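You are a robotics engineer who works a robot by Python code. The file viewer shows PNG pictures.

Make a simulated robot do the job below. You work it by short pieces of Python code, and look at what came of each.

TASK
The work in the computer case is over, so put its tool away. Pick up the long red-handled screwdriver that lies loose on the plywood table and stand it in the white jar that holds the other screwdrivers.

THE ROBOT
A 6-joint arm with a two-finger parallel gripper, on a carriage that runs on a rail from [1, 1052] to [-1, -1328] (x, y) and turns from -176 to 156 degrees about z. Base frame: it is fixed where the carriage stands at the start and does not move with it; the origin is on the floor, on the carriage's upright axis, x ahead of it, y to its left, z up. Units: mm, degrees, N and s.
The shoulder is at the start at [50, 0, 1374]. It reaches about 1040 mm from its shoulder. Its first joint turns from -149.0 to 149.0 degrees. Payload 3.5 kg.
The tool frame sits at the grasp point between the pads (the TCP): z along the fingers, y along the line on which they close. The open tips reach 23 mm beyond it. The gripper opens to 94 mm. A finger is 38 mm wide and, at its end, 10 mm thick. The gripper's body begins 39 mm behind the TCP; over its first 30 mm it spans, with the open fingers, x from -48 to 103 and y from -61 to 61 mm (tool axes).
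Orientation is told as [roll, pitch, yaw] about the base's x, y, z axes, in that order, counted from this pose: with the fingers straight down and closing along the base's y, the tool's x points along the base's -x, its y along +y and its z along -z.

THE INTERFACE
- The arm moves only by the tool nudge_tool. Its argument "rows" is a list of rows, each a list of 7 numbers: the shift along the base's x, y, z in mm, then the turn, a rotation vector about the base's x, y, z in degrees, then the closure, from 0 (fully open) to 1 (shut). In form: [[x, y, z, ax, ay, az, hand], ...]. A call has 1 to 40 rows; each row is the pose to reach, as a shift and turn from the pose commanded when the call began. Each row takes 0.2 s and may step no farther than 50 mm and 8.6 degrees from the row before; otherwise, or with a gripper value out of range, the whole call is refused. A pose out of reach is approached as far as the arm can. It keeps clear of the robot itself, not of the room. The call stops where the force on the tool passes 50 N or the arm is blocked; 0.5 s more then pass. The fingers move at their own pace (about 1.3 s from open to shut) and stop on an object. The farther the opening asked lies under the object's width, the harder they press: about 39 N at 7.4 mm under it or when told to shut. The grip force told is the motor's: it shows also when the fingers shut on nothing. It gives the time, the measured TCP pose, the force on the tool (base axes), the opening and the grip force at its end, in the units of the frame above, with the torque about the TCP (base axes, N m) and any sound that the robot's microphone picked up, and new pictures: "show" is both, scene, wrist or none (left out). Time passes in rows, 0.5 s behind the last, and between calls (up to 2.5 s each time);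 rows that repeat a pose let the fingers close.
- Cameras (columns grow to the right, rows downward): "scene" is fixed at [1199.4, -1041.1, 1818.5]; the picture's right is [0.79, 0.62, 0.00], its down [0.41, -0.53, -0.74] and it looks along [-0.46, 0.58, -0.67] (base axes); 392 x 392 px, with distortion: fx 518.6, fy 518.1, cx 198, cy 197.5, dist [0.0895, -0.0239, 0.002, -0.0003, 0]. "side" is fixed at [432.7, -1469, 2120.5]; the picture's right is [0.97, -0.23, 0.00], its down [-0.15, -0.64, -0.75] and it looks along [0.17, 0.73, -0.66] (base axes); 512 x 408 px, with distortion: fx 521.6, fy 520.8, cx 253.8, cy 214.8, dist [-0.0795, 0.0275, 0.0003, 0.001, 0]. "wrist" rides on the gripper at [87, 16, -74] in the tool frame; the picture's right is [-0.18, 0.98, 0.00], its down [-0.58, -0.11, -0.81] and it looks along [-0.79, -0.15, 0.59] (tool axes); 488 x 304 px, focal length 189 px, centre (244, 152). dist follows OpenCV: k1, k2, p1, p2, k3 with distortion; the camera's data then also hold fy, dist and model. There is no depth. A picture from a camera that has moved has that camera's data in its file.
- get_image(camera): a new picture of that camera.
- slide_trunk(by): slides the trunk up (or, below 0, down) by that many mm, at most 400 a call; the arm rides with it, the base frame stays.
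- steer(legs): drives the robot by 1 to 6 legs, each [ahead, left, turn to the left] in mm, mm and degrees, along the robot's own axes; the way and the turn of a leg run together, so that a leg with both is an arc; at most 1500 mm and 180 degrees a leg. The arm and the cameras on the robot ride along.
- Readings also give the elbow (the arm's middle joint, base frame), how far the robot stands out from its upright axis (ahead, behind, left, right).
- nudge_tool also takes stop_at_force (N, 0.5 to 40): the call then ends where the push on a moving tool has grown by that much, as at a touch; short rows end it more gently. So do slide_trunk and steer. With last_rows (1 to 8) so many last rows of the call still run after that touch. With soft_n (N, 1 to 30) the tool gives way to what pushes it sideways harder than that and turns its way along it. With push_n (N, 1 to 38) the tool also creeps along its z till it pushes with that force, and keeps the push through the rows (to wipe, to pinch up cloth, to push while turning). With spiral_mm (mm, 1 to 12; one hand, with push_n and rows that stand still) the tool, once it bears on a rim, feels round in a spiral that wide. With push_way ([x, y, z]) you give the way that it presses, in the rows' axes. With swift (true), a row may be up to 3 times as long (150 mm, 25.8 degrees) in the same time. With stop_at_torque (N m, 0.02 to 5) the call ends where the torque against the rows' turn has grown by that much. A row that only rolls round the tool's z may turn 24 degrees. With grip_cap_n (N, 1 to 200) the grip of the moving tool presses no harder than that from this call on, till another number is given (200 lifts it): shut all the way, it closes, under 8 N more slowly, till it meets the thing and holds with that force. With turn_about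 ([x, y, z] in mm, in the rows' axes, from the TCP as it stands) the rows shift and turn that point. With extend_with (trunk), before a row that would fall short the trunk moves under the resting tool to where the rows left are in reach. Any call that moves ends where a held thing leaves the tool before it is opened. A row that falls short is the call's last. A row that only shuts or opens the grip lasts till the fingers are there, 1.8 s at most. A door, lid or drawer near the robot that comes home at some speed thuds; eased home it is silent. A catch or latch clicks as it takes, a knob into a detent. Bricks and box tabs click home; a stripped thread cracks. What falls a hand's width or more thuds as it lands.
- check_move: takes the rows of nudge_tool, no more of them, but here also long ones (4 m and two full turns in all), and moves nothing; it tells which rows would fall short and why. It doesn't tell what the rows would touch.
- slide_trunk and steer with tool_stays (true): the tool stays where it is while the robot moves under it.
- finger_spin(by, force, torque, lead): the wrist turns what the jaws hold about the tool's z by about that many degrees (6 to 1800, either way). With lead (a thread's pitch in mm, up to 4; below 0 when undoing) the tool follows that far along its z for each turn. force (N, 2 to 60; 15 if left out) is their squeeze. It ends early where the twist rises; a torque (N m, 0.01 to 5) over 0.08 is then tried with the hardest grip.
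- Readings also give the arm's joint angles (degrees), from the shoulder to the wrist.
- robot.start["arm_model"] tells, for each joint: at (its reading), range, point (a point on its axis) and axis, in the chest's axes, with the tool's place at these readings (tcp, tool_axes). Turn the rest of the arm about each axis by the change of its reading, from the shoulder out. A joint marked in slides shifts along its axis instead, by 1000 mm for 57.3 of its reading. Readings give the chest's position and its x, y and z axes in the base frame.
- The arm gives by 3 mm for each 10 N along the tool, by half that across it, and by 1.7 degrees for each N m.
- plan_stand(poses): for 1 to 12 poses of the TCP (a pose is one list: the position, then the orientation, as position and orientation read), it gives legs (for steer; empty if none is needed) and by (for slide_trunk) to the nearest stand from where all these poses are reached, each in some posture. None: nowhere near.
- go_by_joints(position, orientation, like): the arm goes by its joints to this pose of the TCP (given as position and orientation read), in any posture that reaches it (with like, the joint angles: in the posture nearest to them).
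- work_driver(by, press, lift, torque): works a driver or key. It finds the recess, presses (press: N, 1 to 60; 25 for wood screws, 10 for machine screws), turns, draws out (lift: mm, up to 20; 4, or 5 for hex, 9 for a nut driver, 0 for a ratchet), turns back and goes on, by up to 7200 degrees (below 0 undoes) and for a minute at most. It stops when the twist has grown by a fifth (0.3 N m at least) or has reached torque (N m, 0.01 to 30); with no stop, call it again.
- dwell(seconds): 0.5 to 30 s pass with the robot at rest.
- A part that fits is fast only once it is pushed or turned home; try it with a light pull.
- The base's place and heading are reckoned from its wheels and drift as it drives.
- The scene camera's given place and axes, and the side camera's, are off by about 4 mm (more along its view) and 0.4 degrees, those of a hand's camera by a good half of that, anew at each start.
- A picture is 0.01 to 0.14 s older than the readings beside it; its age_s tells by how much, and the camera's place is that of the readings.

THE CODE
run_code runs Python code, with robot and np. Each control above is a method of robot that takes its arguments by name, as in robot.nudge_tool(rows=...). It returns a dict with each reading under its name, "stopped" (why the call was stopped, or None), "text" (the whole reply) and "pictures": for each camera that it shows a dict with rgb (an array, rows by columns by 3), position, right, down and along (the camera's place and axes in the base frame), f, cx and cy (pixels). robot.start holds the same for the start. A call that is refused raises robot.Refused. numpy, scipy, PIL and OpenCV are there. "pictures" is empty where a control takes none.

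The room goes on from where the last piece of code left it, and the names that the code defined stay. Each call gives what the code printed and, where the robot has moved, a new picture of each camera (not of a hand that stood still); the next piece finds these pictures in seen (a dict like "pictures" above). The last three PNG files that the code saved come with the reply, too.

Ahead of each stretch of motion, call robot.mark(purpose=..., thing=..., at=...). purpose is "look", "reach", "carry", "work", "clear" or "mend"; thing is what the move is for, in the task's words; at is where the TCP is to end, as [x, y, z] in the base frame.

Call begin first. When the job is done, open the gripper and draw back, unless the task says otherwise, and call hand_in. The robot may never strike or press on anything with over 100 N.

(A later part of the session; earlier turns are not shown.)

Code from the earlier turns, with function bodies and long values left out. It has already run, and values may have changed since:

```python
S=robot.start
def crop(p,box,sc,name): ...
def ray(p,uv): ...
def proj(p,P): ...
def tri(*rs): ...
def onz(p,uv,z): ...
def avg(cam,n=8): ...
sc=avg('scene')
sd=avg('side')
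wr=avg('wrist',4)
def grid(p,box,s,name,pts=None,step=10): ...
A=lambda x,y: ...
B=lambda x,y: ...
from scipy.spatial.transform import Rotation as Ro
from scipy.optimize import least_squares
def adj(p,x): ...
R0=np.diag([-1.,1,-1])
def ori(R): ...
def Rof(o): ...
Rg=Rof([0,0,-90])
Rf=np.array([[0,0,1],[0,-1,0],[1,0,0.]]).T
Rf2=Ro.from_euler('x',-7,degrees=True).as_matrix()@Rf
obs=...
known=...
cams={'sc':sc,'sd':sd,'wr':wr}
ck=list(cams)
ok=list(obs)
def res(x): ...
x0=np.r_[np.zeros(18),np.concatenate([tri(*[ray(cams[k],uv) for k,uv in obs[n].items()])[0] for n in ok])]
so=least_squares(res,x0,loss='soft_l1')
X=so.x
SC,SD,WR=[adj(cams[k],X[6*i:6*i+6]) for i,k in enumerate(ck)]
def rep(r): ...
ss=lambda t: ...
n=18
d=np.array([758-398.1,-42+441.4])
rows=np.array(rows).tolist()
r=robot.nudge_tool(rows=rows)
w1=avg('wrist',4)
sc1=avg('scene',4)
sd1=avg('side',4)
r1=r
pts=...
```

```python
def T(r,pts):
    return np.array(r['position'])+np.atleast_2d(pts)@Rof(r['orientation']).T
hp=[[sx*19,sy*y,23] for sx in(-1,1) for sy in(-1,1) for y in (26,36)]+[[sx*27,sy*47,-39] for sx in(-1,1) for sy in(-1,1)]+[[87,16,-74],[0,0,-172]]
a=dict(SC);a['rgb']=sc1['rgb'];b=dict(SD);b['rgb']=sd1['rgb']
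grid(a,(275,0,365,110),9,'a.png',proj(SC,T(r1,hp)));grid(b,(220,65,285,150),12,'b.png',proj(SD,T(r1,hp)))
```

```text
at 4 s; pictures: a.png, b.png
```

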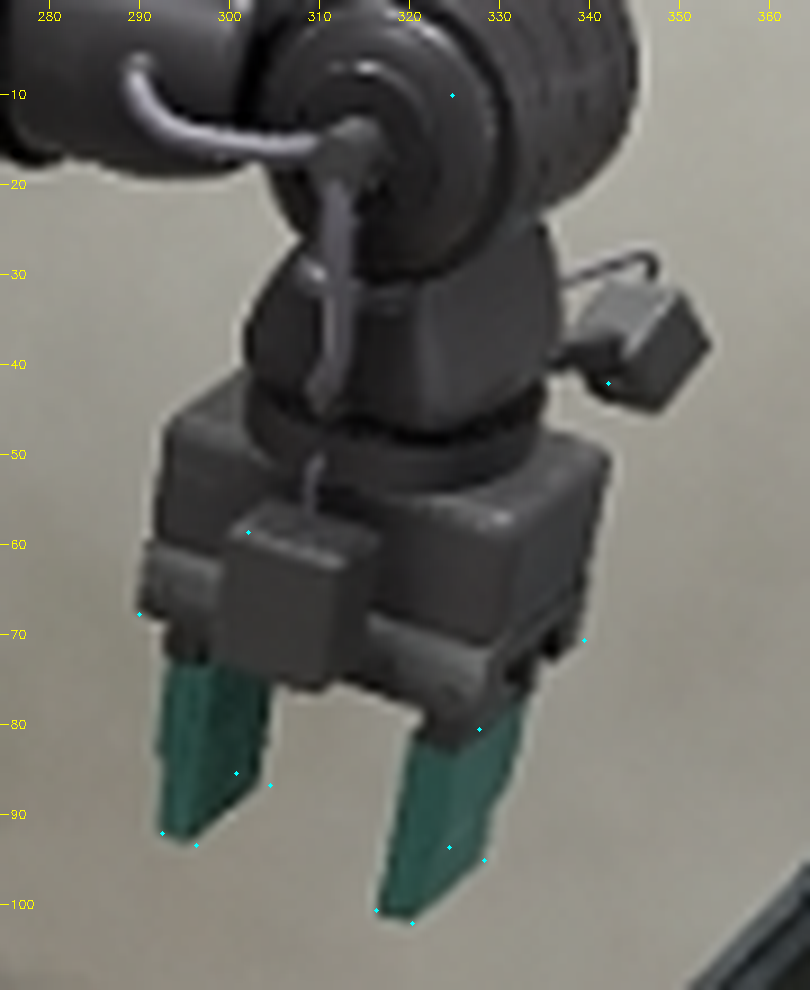

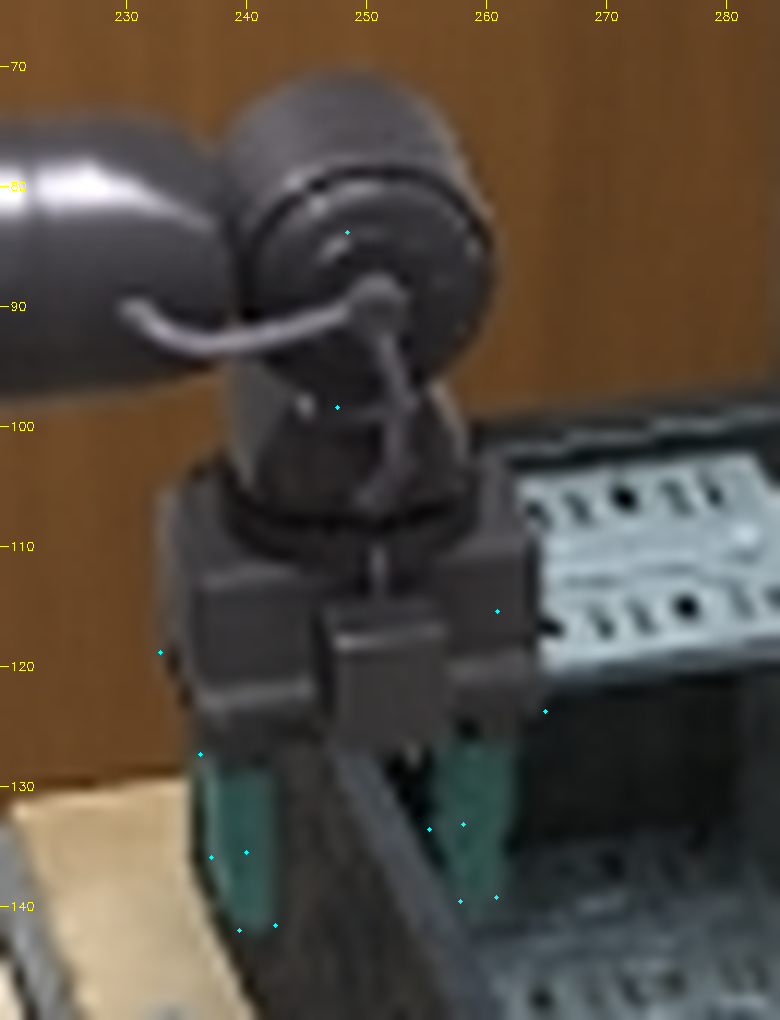

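```python
ct,e=tri(ray(SD,(261.6,155.8)),ray(WR,(387,227)));print(ct,e)
print(onz(SD,(261.6,155.8),1080),onz(SD,(261.6,155.8),1075),onz(SD,(235,104),1075))
if ct[0]>808 or ct[1]>-11:
    r=robot.slide_trunk(by=-225);rep(r);r2=r
    w2=avg('wrist',4);sc2=avg('scene',4)
    pts=proj(w2,[[759.5,-45,911],[759.7,-71.3,911.6],[759.7,-221,912],[812.4,-8.4,901],[761.3,-522.3,899.5],[751.8,-357.2,899.5]]);print(pts)
    grid(w2,(140,0,380,190),4,'a.png',pts,20)
    grid(sc2,(245,85,355,225),7,'b.png',proj(SC,T(r2,hp)))
```

```text
[ 768.3 -196.1 1185. ] [19.1, 19.1]
[ 810.   -16.4 1080. ] [ 811.8   -9.4 1075. ] [ 796.7  371.9 1075. ]
at 4 s; pictures: none, as the robot has not moved
```

```python
ct,e=tri(ray(SD,(261.6,155.8)),ray(WR,(451,185)));print(ct,e)
grid(wr,(380,110,488,240),7,'a.png',proj(WR,[[812.4,-8.4,z] for z in (901,950,1000,1050,1075)]))
grid(sc1,(300,90,392,200),8,'b.png',proj(SC,[[812.4,-8.4,z] for z in (901,950,1000,1050,1075)]))
```

```text
[ 812.6   -8.7 1072.4] [1.8, 1.8]
at 4 s; pictures: a.png, b.png
```

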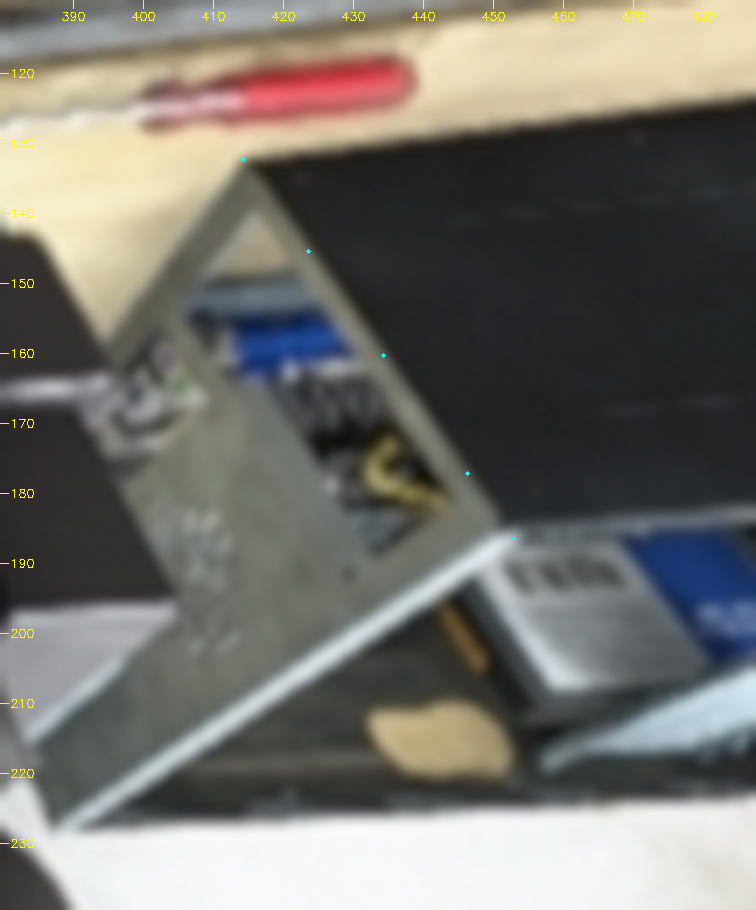

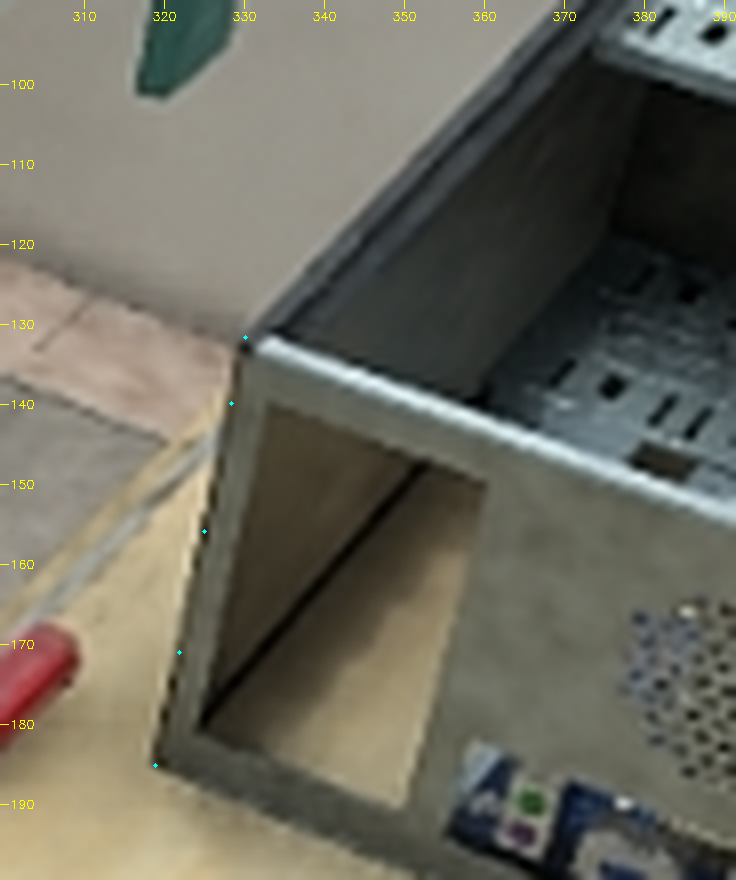

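```python
r=robot.slide_trunk(by=-235);rep(r);r2=r
w2=avg('wrist',4);sc2=avg('scene',4)
pts=proj(w2,[[759.5,-45,911],[759.7,-71.3,911.6],[759.7,-221,912],[812.4,-8.4,901],[761.3,-522.3,899.5],[751.8,-357.2,899.5]]);print(pts)
grid(w2,(140,0,380,190),4,'a.png',pts,20)
grid(sc2,(245,85,355,225),7,'b.png',proj(SC,T(r2,hp)))
```

```text
{'stopped': None, 't': 7.2, 'position': [758.6, -43.2, 967.4], 'orientation': [0.2, 0.0, -90.2], 'ft_force': [0.2, -0.2, -1.0], 'torque': [0.05, 0.0, 0.01], 'gripper_width': 53.1, 'grasp_force': 0.0, 'joint angles': [3.5, 0.0, 8.9, 8.9, 0.0, -89.9, 86.7], 'chest position': [0.6, -0.3, 1138.8]}
[[246.99917334  86.38912858]
 [252.35712306 111.9705112 ]
 [267.33699141 186.04085878]
 [320.44800713  12.40548476]
 [277.12143835 228.96440464]
 [268.8920079  209.06506945]]
at 7 s; pictures: scene, wrist, side, a.png, b.png
```

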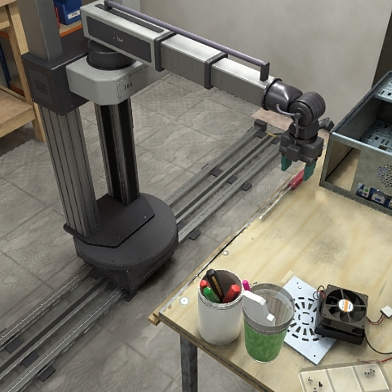

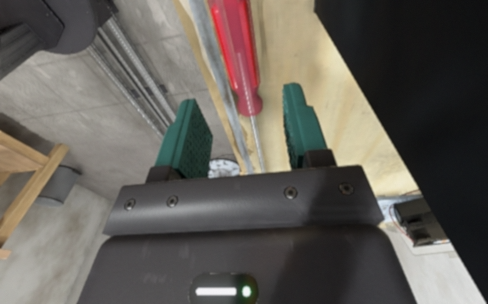

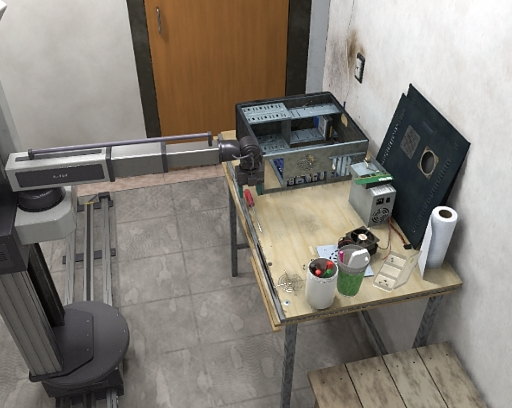

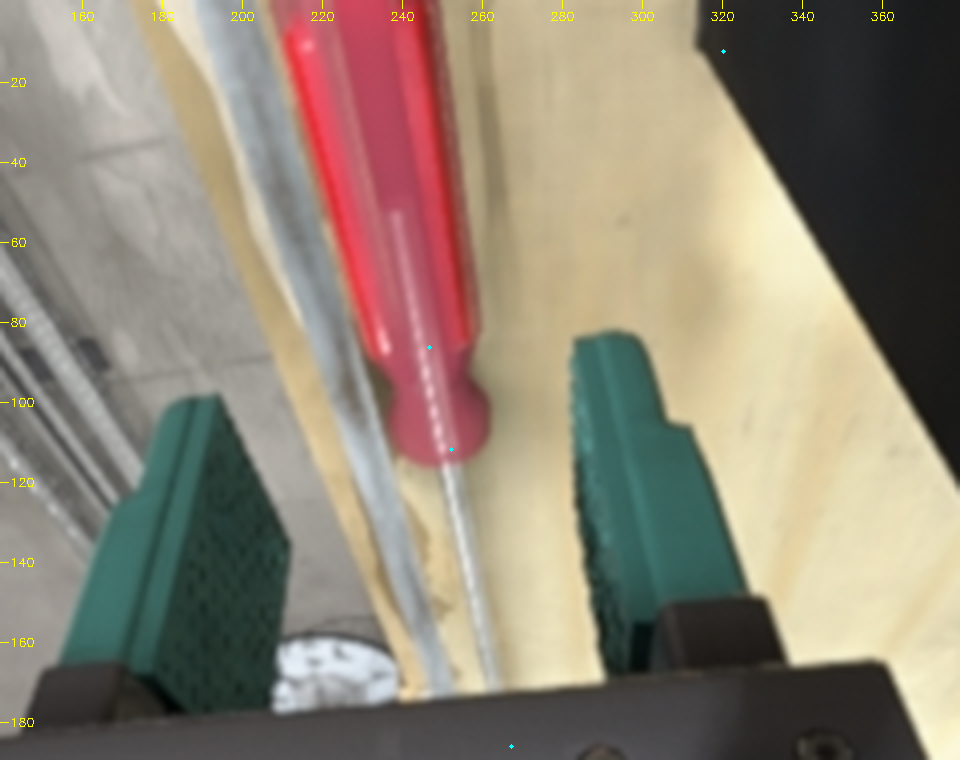

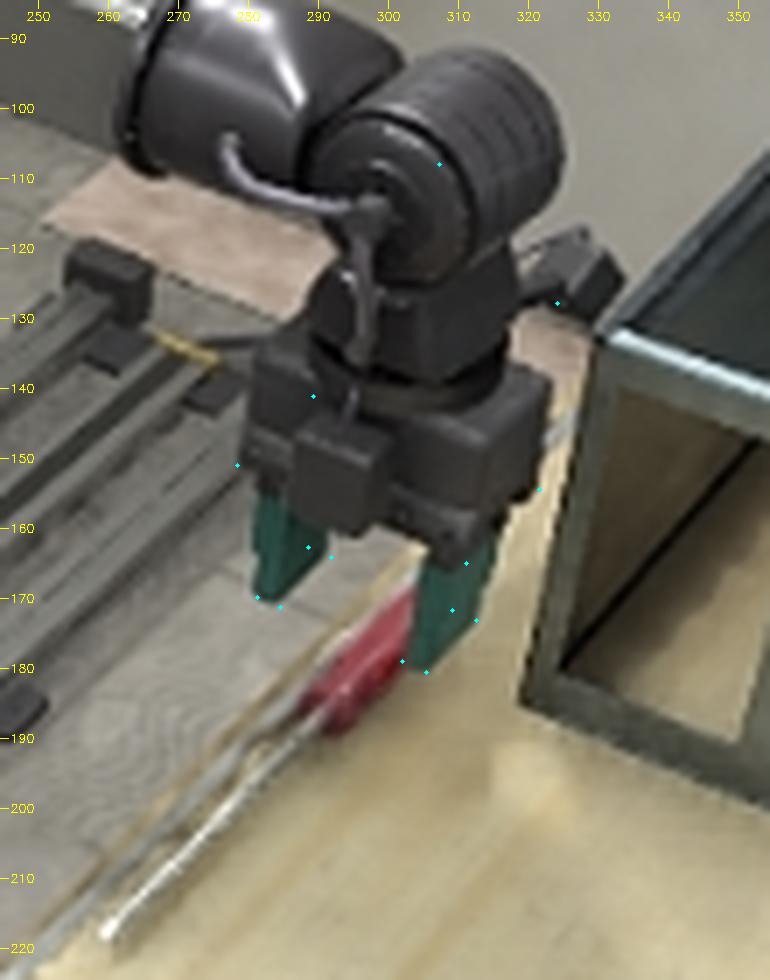

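```python
print(tri(ray(w2,(313.8,12)),ray(SC,(319,185)),ray(SD,(261.2,194.3)),ray(WR,(414.5,132.5))))
print(tri(ray(w2,(250.5,112)),ray(w1,(247.5,12)),ray(SC,(290.5,186)),ray(SD,(251.2,204.8))))
for uv in [(211,15),(250,15),(229.5,82),(259,80),(237.5,108),(262,105),(251,116),(262,170)]:print(uv,onz(w2,uv,911.5))
for uv in [(188,0),(208,5),(247,170),(253,170)]:print(uv,onz(w2,uv,900))
print(tri(ray(w1,(258.7,89)),ray(SC,(259.3,218.5)),ray(SD,(261.3,232))))
# jar rim fit
rimS=[(220,269),(232,272.5),(240,280),(242.5,288),(238,296.5),(230,301.5),(220,303),(210,300.5),(202,294),(198.7,286),(201,278)]
rimD=[(321,257),(329,258.7),(335,263.5),(337,269),(335,274),(330,277),(323,278),(315,275.8),(309.5,271),(308,266),(310,261),(315,258)]
def rr(x):
    return [np.linalg.norm((o+v*(x[2]-o[2])/v[2])[:2]-x[:2])-x[3] for o,v in [ray(SC,u) for u in rimS]+[ray(SD,u) for u in rimD]]
s=least_squares(rr,[855,-535,1035,42]);jar=s.x;print(jar,s.fun.round(1))
```

```text
(array([811.3,  -8.1, 901.1]), [3.0, 0.8, 1.2, 1.4])
(array([759.1, -69.6, 911.5]), [1.5, 1.3, 0.6, 1.3])
(211, 15) [747.3   6.  911.5]
(250, 15) [769.5   1.8 911.5]
(229.5, 82) [747.1 -38.3 911.5]
(259, 80) [769.5 -40.9 911.5]
(237.5, 108) [747.6 -64.4 911.5]
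(262, 105) [769.  -65.2 911.5]
(251, 116) [757.7 -75.9 911.5]
(262, 170) [ 756.9 -173.3  911.5]
(188, 0) [733.9  12.6 900. ]
(208, 5) [744.9   8.  900. ]
(247, 170) [ 734.2 -188.5  900. ]
(253, 170) [ 742.7 -190.1  900. ]
(array([ 759.1, -218.2,  908.9]), [0.7, 1.7, 1.8])
[ 859.2634196  -530.69428111 1035.8826219    40.49156558] [-0.8 -1.7 -0.7  1.1  0.  -0.4 -0.5 -0.6 -0.5  0.4 -0.   0.4  0.1 -0.3
  0.5  0.9  0.2  0.1 -0.3 -0.   0.5  1.2  0.5]
at 7 s; pictures: none, as the robot has not moved
```

```python
r=robot.slide_trunk(by=-41.5,stop_at_force=6);rep(r)
if r['stopped'] is None:
    r=robot.nudge_tool(rows=[[0,0,0,0,0,0,1]]);rep(r)
r3=r
w3=avg('wrist',4);sc3=avg('scene',4)
grid(w3,(140,0,380,190),4,'a.png',None,20)
grid(sc3,(245,105,355,235),7,'b.png')
```

```text
{'stopped': None, 't': 10.3, 'position': [758.6, -44.0, 925.6], 'orientation': [0.2, 0.0, -90.2], 'ft_force': [-0.2, 0.6, 0.3], 'torque': [0.03, 0.0, 0.0], 'gripper_width': 53.1, 'grasp_force': 0.0, 'joint angles': [3.5, 0.0, 8.9, 8.9, 0.0, -89.9, 86.7], 'chest position': [-0.4, 0.4, 1096.6]}
{'stopped': None, 't': 11.3, 'position': [758.5, -44.1, 925.8], 'orientation': [0.2, 0.0, -90.2], 'ft_force': [-0.5, -1.2, 0.1], 'torque': [-0.02, -0.05, 0.0], 'gripper_width': 22.7, 'grasp_force': 38.7, 'joint angles': [3.5, 0.0, 8.9, 8.9, 0.0, -89.9, 86.7], 'chest position': [-0.4, 0.4, 1096.7]}
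{'mean force': [-0.08, -0.1, -0.19], "joints allow a turn about the tool's z of": [80.0, -250.0]}
at 11 s; pictures: scene, wrist, side, a.png, b.png
```

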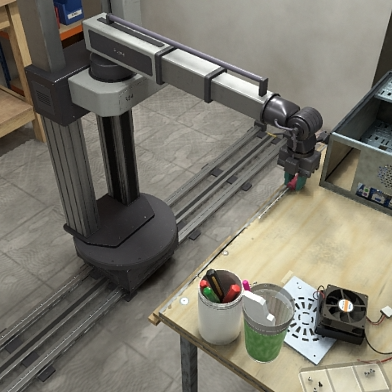

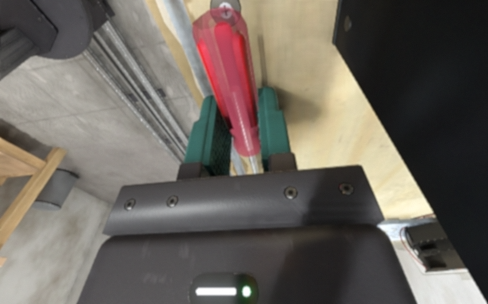

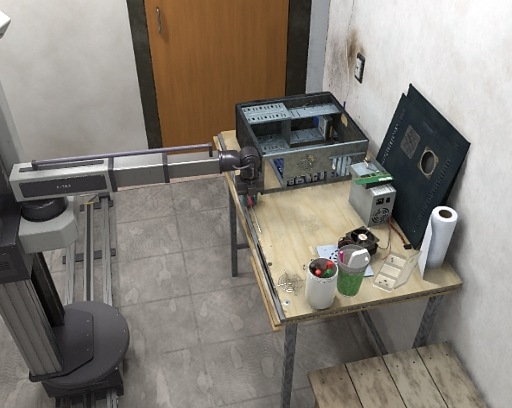

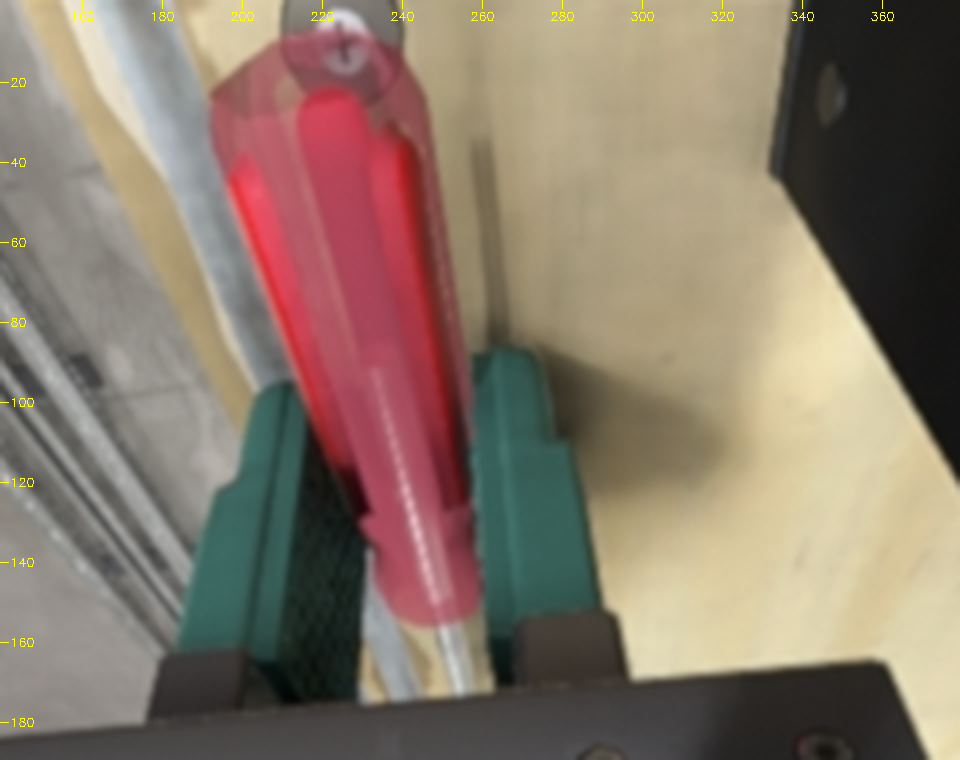

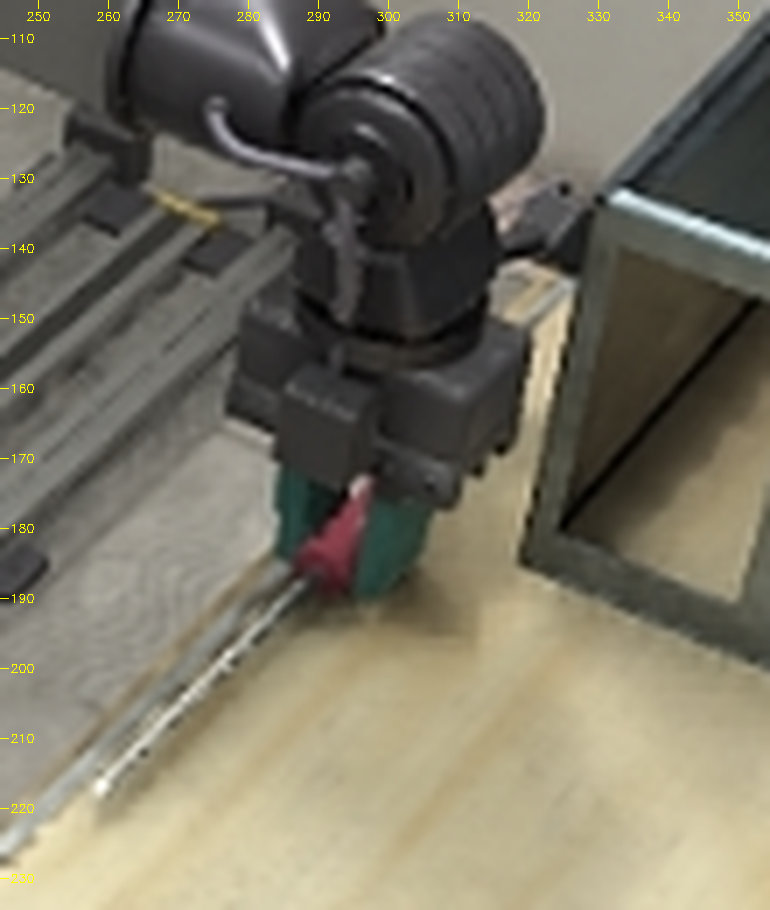

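```python
robot.mark(purpose='carry',thing='long red-handled screwdriver',at=[844,-492,1080])
r=robot.slide_trunk(by=170);rep(r);r4=r
w4=avg('wrist',4);sc4=avg('scene',6);sd4=avg('side',6)
def ldir(a0,a1,b0,b1):
    n1=np.cross(ray(SC,a0)[1],ray(SC,a1)[1]);n2=np.cross(ray(SD,b0)[1],ray(SD,b1)[1]);d=np.cross(n1,n2);return d/-d[2]
tops={n:X[18+3*ok.index(n):21+3*ok.index(n)] for n in('black','red','red2','green')}
for n,a1,b1 in [('black',(221,296),(318,272)),('red',(226,301),(325.5,270)),('green',(216,301),(324,276))]:
    d=ldir(obs[n]['sc'],a1,obs[n]['sd'],b1);t=tops[n]
    print(n,d.round(2),[(t+d*(t[2]-z)).round(0) for z in(1000,960,905)])
sp=[[-177,0,14],[-28,0,14],[62,0,14]]
grid(sc4,(250,60,350,180),8,'a.png',proj(SC,T(r4,sp)));grid(sd4,(225,120,285,210),10,'b.png',proj(SD,T(r4,sp)))
grid(w4,(140,0,380,190),4,'c.png',proj(w4,T(r4,sp)),20)
```

```text
{'stopped': None, 't': 13.8, 'position': [758.3, -43.5, 1095.7], 'orientation': [0.2, 0.0, -90.2], 'ft_force': [0.4, -0.2, -0.7], 'torque': [-0.03, 0.0, 0.04], 'gripper_width': 22.7, 'grasp_force': 38.5, 'joint angles': [3.5, 0.0, 8.9, 8.9, 0.0, -89.9, 86.7], 'chest position': [-0.8, -0.2, 1266.7]}
black [ 0.6  -0.06 -1.  ] [array([ 858., -527., 1000.]), array([ 882., -529.,  960.]), array([ 915., -532.,  905.])]
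red [-0.32 -0.04 -1.  ] [array([ 872., -520., 1000.]), array([ 860., -522.,  960.]), array([ 842., -524.,  905.])]
green [-0.06  0.49 -1.  ] [array([ 855., -542., 1000.]), array([ 853., -522.,  960.]), array([ 850., -495.,  905.])]
at 14 s; pictures: scene, wrist, side, a.png, b.png, c.png
```

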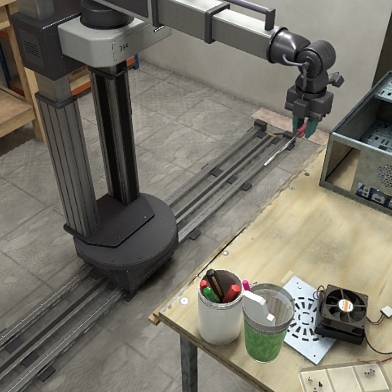

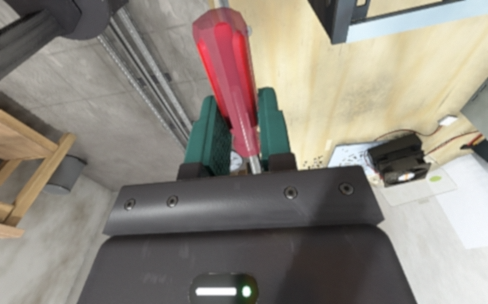

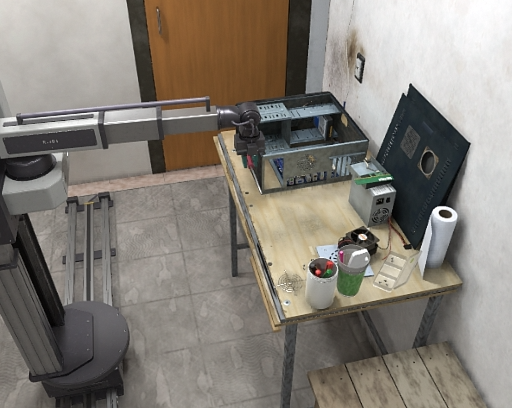

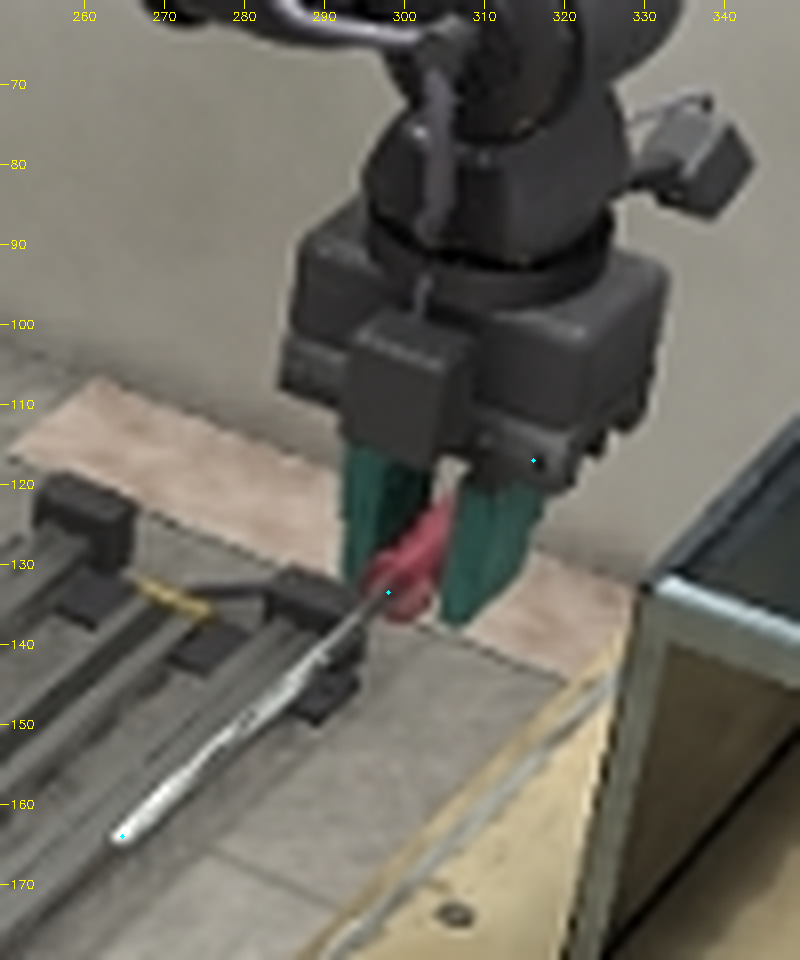

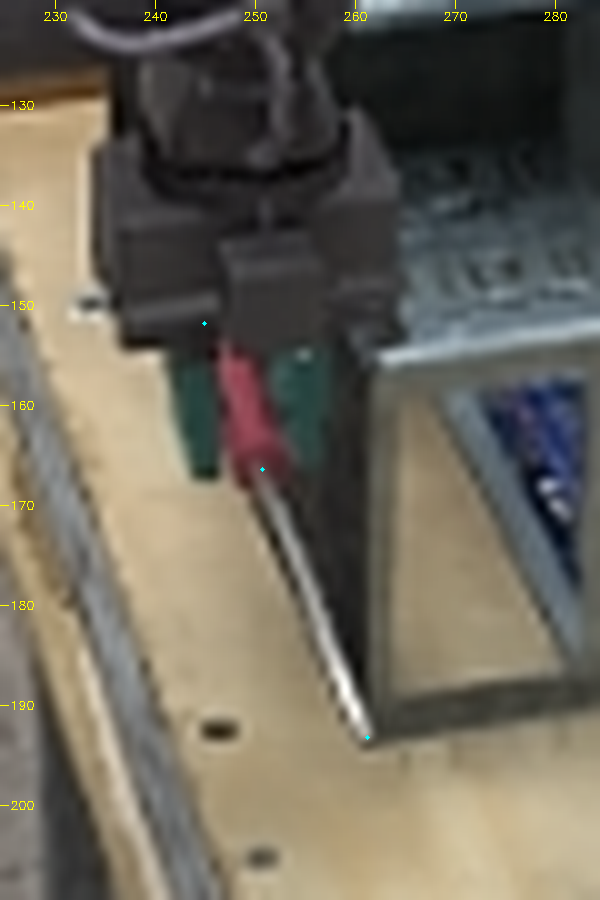

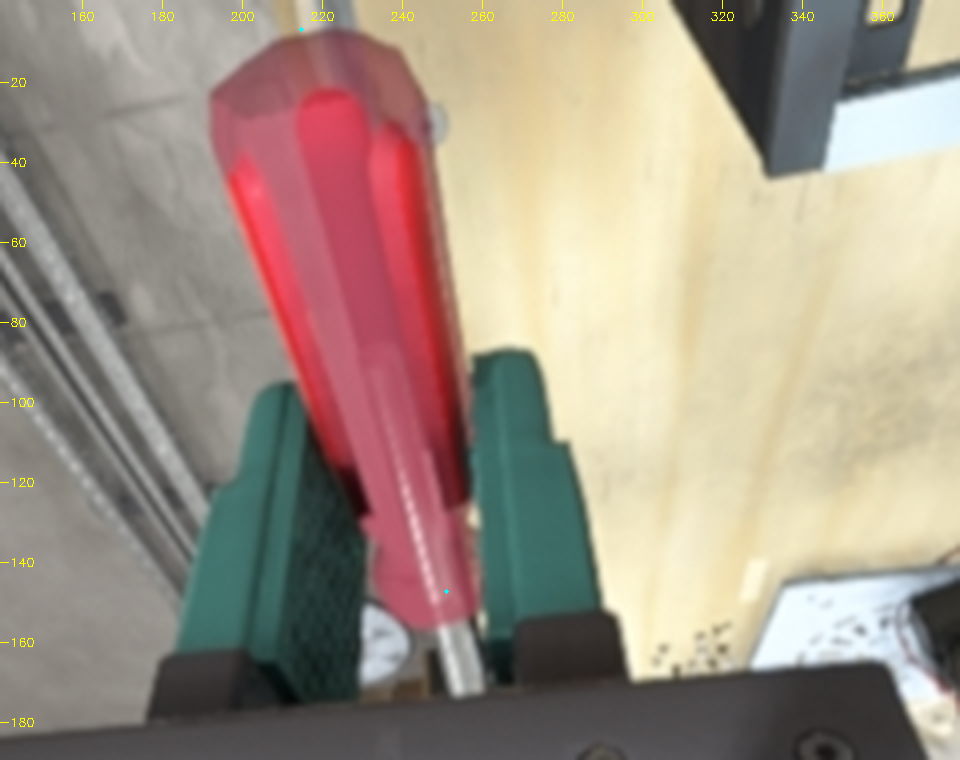

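```python
Rt0=np.array([[0,0,-1],[0,1,0],[1,0,0.]]).T
E=lambda a,d:Ro.from_euler(a,d,degrees=True).as_matrix()
def fk(q,sh):
    R=E('z',-q[0])@E('x',q[2])@E('y',-q[3])@E('x',q[4])@Rt0
    return sh+E('z',-q[0])@[q[1],0,0]+172*R[:,2],R
P0=np.array(r4['position']);Rc=Rof(r4['orientation'])
sh=np.array([50,0,(P0-172*Rc[:,2])[2]])
def ik(P,R,q0):
    f=lambda q:np.r_[(fk(q,sh)[0]-P)[:2],200*Ro.from_matrix(fk(q,sh)[1]@R.T).as_rotvec()]
    return least_squares(f,q0).x
qa=ik(P0,Rc,[3.5,710,0,-90,86.7])
tipT=np.array([-177.5,-0.5,14])
Rfin=E('x',-4)@E('z',-5)@Rf
Pfin=np.array([857,-506,0])-Rfin@tipT
qb=ik(Pfin,Rfin,[38,790,90,-35,90]);print(qa.round(1),qb.round(1),fk(qb,sh)[0])
n=20;rows=[]
for i in range(n):
    t=(i+1)/n;s=np.array([ss(t),ss(t),ss(min(1,t/.85)),ss(min(1,t/.85)),ss(min(1,t/.85))])
    P,R=fk(qa+(qb-qa)*s,sh)
    rows.append([*(P-P0),*np.degrees(Ro.from_matrix(R@Rc.T).as_rotvec()),1])
    print(i,P.round(0),'tip',(P+R@tipT).round(0),'butt',(P+R@[62,0,14]).round(0))
rows=np.array(rows);print(np.linalg.norm(np.diff(rows[:,:3],axis=0),axis=1).max(),np.linalg.norm(np.diff(rows[:,3:6],axis=0),axis=1).max())
rows=rows.tolist();print(robot.check_move(rows=rows)['text'])
```

```text
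[  3.5 709.    0.  -89.8  86.7] [ 37.6 784.2  90.6 -32.6  85.5] [ 843.00969636 -492.89790182 1268.74465661]
0 [ 761.  -44. 1096.] tip [ 759. -221. 1079.] butt [ 761.   18. 1083.]
1 [ 767.  -46. 1096.] tip [ 764. -222. 1072.] butt [ 769.   17. 1086.]
2 [ 777.  -49. 1098.] tip [ 771. -223. 1062.] butt [ 781.   14. 1092.]
3 [ 790.  -54. 1102.] tip [ 782. -224. 1051.] butt [ 796.    9. 1101.]
4 [ 806.  -62. 1109.] tip [ 794. -226. 1040.] butt [ 815.    0. 1115.]
5 [ 824.  -75. 1119.] tip [ 809. -230. 1033.] butt [ 836.  -14. 1133.]
6 [ 842.  -94. 1134.] tip [ 825. -236. 1029.] butt [ 857.  -36. 1156.]
7 [ 859. -119. 1152.] tip [ 841. -247. 1029.] butt [ 877.  -65. 1182.]
8 [ 874. -151. 1172.] tip [ 856. -261. 1034.] butt [ 893. -103. 1210.]
9 [ 885. -189. 1193.] tip [ 870. -281. 1042.] butt [ 906. -148. 1237.]
10 [ 892. -231. 1212.] tip [ 880. -306. 1051.] butt [ 912. -198. 1263.]
11 [ 894. -277. 1230.] tip [ 887. -334. 1062.] butt [ 913. -251. 1285.]
12 [ 891. -322. 1244.] tip [ 890. -365. 1071.] butt [ 909. -304. 1302.]
13 [ 884. -366. 1255.] tip [ 889. -395. 1080.] butt [ 901. -353. 1315.]
14 [ 875. -405. 1263.] tip [ 885. -425. 1086.] butt [ 891. -397. 1324.]
15 [ 865. -437. 1267.] tip [ 879. -451. 1090.] butt [ 880. -432. 1329.]
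16 [ 857. -461. 1269.] tip [ 871. -474. 1092.] butt [ 870. -458. 1331.]
17 [ 849. -478. 1269.] tip [ 864. -491. 1092.] butt [ 863. -475. 1331.]
18 [ 845. -489. 1269.] tip [ 859. -502. 1092.] butt [ 859. -486. 1331.]
19 [ 843. -493. 1269.] tip [ 857. -506. 1092.] butt [ 857. -490. 1331.]
48.73143572134889 10.627867050055475
every row is in reach
at 14 s; pictures: scene, wrist, side
```

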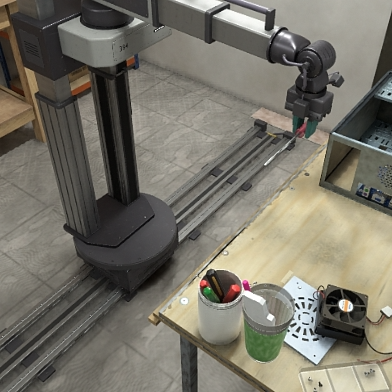

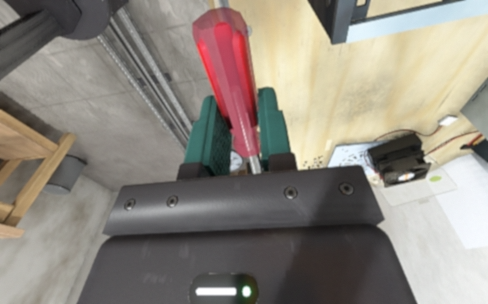

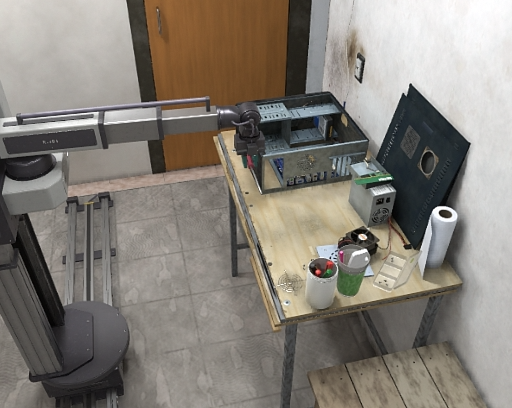

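```python
n=28;rows=[];cl=[];Rp=Rc;mx=0;tp=[]
for i in range(n):
    t=(i+1)/n;u=ss(np.clip((t-.1)/.85,0,1));s=np.array([ss(t),ss(t),u,u,u])
    P,R=fk(qa+(qb-qa)*s,sh)
    rows.append([*(P-P0),*np.degrees(Ro.from_matrix(R@Rc.T).as_rotvec()),1])
    mx=max(mx,np.degrees(Ro.from_matrix(R@Rp.T).magnitude()));Rp=R
    pts=P+np.array([[62,0,14],[30,0,14],[19,22,23],[-19,22,23]])@R.T
    cl.append(np.linalg.norm(np.maximum(0,np.c_[811-pts[:,0],-9-pts[:,1],pts[:,2]-1075]),axis=1).min());tp.append(P+R@tipT)
rows=np.array(rows);st=np.linalg.norm(np.diff(rows[:,3:6],axis=0),axis=1).max()
print(min(cl),mx,st,np.array(tp)[-10:].round(0))
rows=rows.tolist();c=robot.check_move(rows=rows)['text'];print(c)
if min(cl)>35 and 'every row' in c:
    r=robot.nudge_tool(rows=rows);rep(r);r5=r
    w5=avg('wrist',4);sc5=avg('scene',6);sd5=avg('side',6)
    print(T(r5,[tipT]))
    grid(sc5,(170,150,290,330),6,'a.png',proj(SC,T(r5,sp)));grid(sd5,(275,165,365,295),8,'b.png',proj(SD,T(r5,sp)))
```

```text
34.58579030354953 7.596288154403238 7.604589186144799 [[ 864. -395. 1057.]
 [ 867. -413. 1064.]
 [ 868. -431. 1071.]
 [ 868. -448. 1078.]
 [ 867. -464. 1083.]
 [ 865. -478. 1087.]
 [ 863. -490. 1090.]
 [ 860. -498. 1091.]
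 [ 858. -504. 1092.]
 [ 857. -506. 1092.]]
every row is in reach
at 14 s; pictures: scene, wrist, side
```

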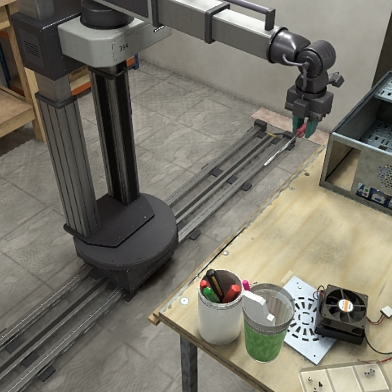

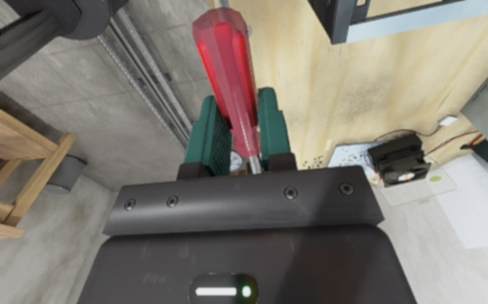

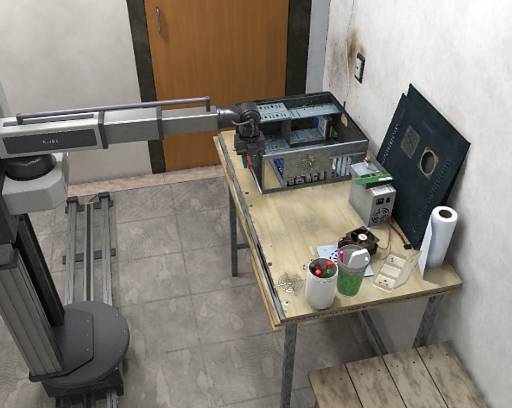

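```python
r=robot.nudge_tool(rows=rows);rep(r);r5=r
w5=avg('wrist',4);sc5=avg('scene',6);sd5=avg('side',6)
print(T(r5,[tipT]))
grid(sc5,(170,130,290,320),6,'a.png',proj(SC,T(r5,sp)));grid(sd5,(275,165,365,295),8,'b.png',proj(SD,T(r5,sp)))
```

```text
{'stopped': None, 't': 19.8, 'position': [843.3, -491.6, 1267.9], 'orientation': [92.7, 85.9, -92.1], 'ft_force': [0.2, 0.8, -1.0], 'torque': [-0.01, 0.04, 0.0], 'gripper_width': 22.7, 'grasp_force': 38.5, 'joint angles': [37.5, 0.0, 11.0, 11.0, 90.4, -32.8, 85.6], 'chest position': [-0.9, -0.3, 1267.1]}
{"joints allow a turn about the tool's z of": [80.0, -250.0]}
[[ 856.82771611 -504.95510721 1090.86570386]]
at 20 s; pictures: scene, wrist, side, a.png, b.png
```

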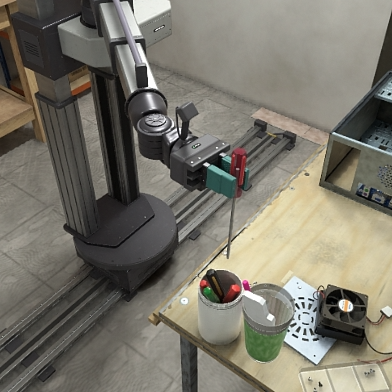

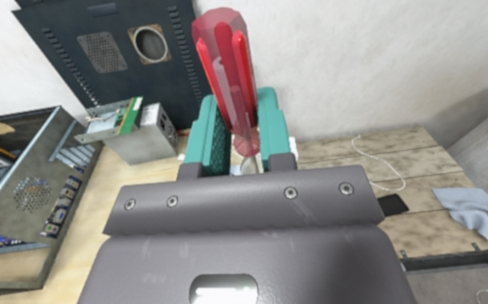

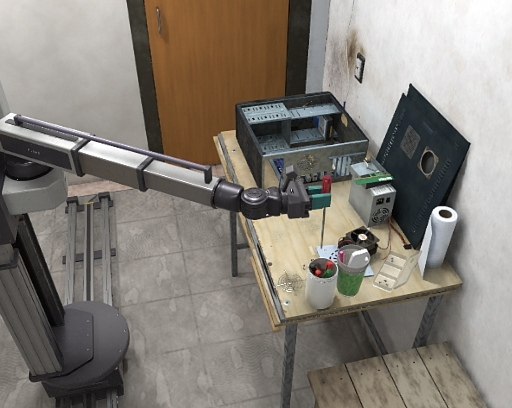

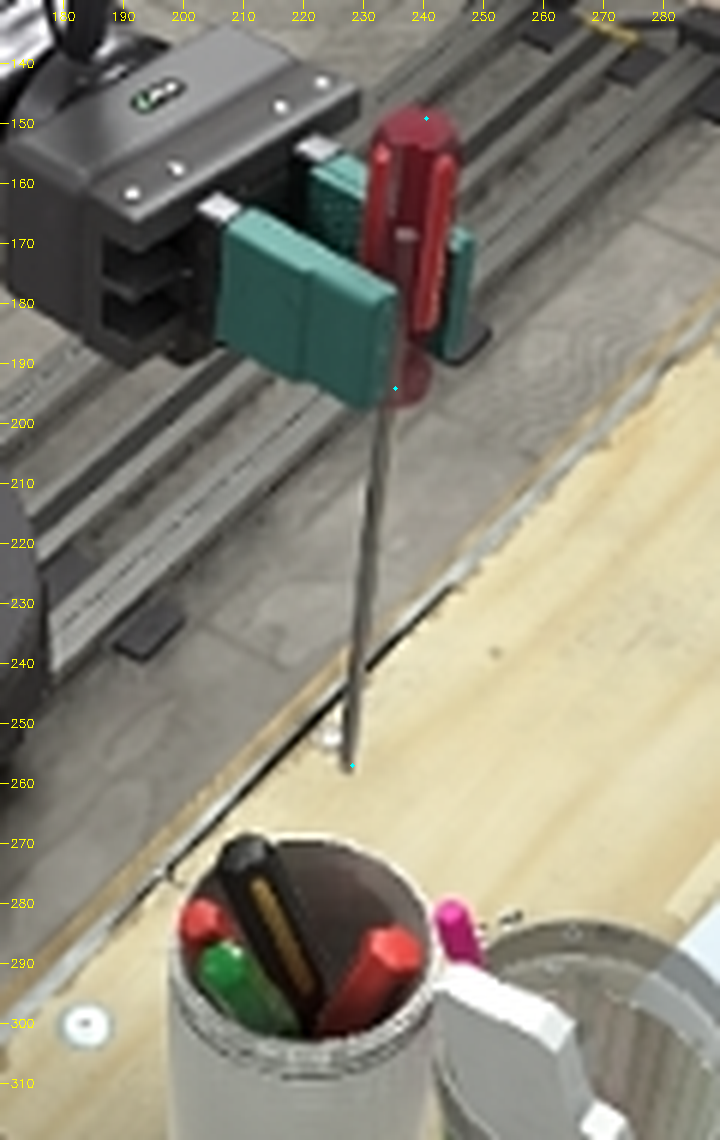

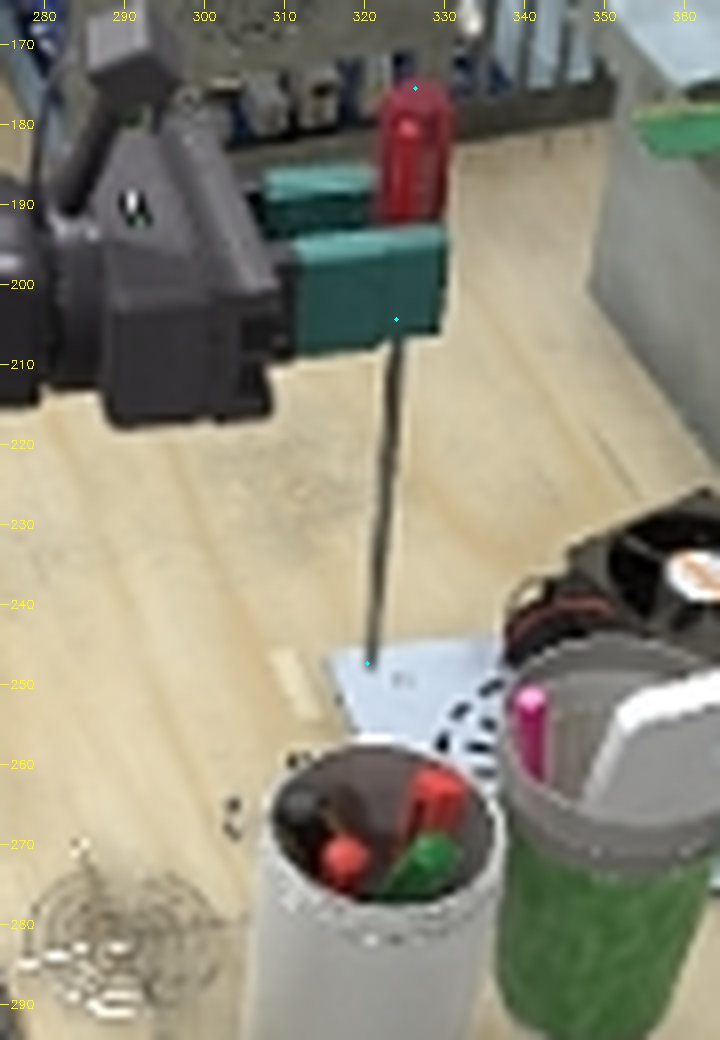

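```python
print(tri(ray(SC,(227.3,258)),ray(SD,(320.8,248))))
r=robot.slide_trunk(by=-189,stop_at_force=2.5);rep(r);r6=r;print(r['text'])
w6=avg('wrist',4);sc6=avg('scene',6);sd6=avg('side',6)
print(T(r6,[tipT]))
grid(sc6,(160,200,300,360),6,'a.png',proj(SC,T(r6,sp)));grid(sd6,(270,210,375,320),8,'b.png',proj(SD,T(r6,sp)))
grid(w6,(140,0,380,190),4,'c.png',proj(w6,T(r6,sp)),20)
```

```text
(array([ 856.9, -508.3, 1091.9]), [0.1, 0.1])
{'stopped': 'the force on the tool changed by as much as was asked; the commanded pose is now the measured one', 't': 31.9, 'position': [842.9, -491.1, 1080.9], 'orientation': [93.9, 85.8, -90.8], 'ft_force': [-0.3, 0.3, 2.5], 'torque': [-0.05, -0.04, -0.01], 'gripper_width': 22.7, 'grasp_force': 39.5, 'joint angles': [37.6, 0.0, 11.0, 11.0, 90.5, -32.8, 85.5], 'chest position': [-0.5, 0.7, 1080.6]}
t: 31.9
position: [842.9, -491.1, 1080.9]
orientation: [93.9, 85.8, -90.8]
ft_force: [-0.3, 0.3, 2.5]
torque: [-0.05, -0.04, -0.01]
gripper_width: 22.7
grasp_force: 39.5
joint angles: [37.6, 0.0, 11.0, 11.0, 90.5, -32.8, 85.5]
elbow: [591.8, -419.2, 1080.0]
trunk travel left (down, up): [-605.0, 365.0]
robot x, y, heading: [2.2, -1.5, -0.1]
stands out: [868.0, 219.0, 1262.0, 1538.0]
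chest position: [-0.5, 0.7, 1080.6]
chest axes: [[1.0, 0.0, 0.0002], [0.0, 1.0, -0.0001], [-0.0002, 0.0001, 1.0]]
stopped: the force on the tool changed by as much as was asked; the commanded pose is now the measured one
[[ 856.7124044  -504.74611583  903.90988444]]
at 32 s; pictures: scene, wrist, side, a.png, b.png, c.png
```

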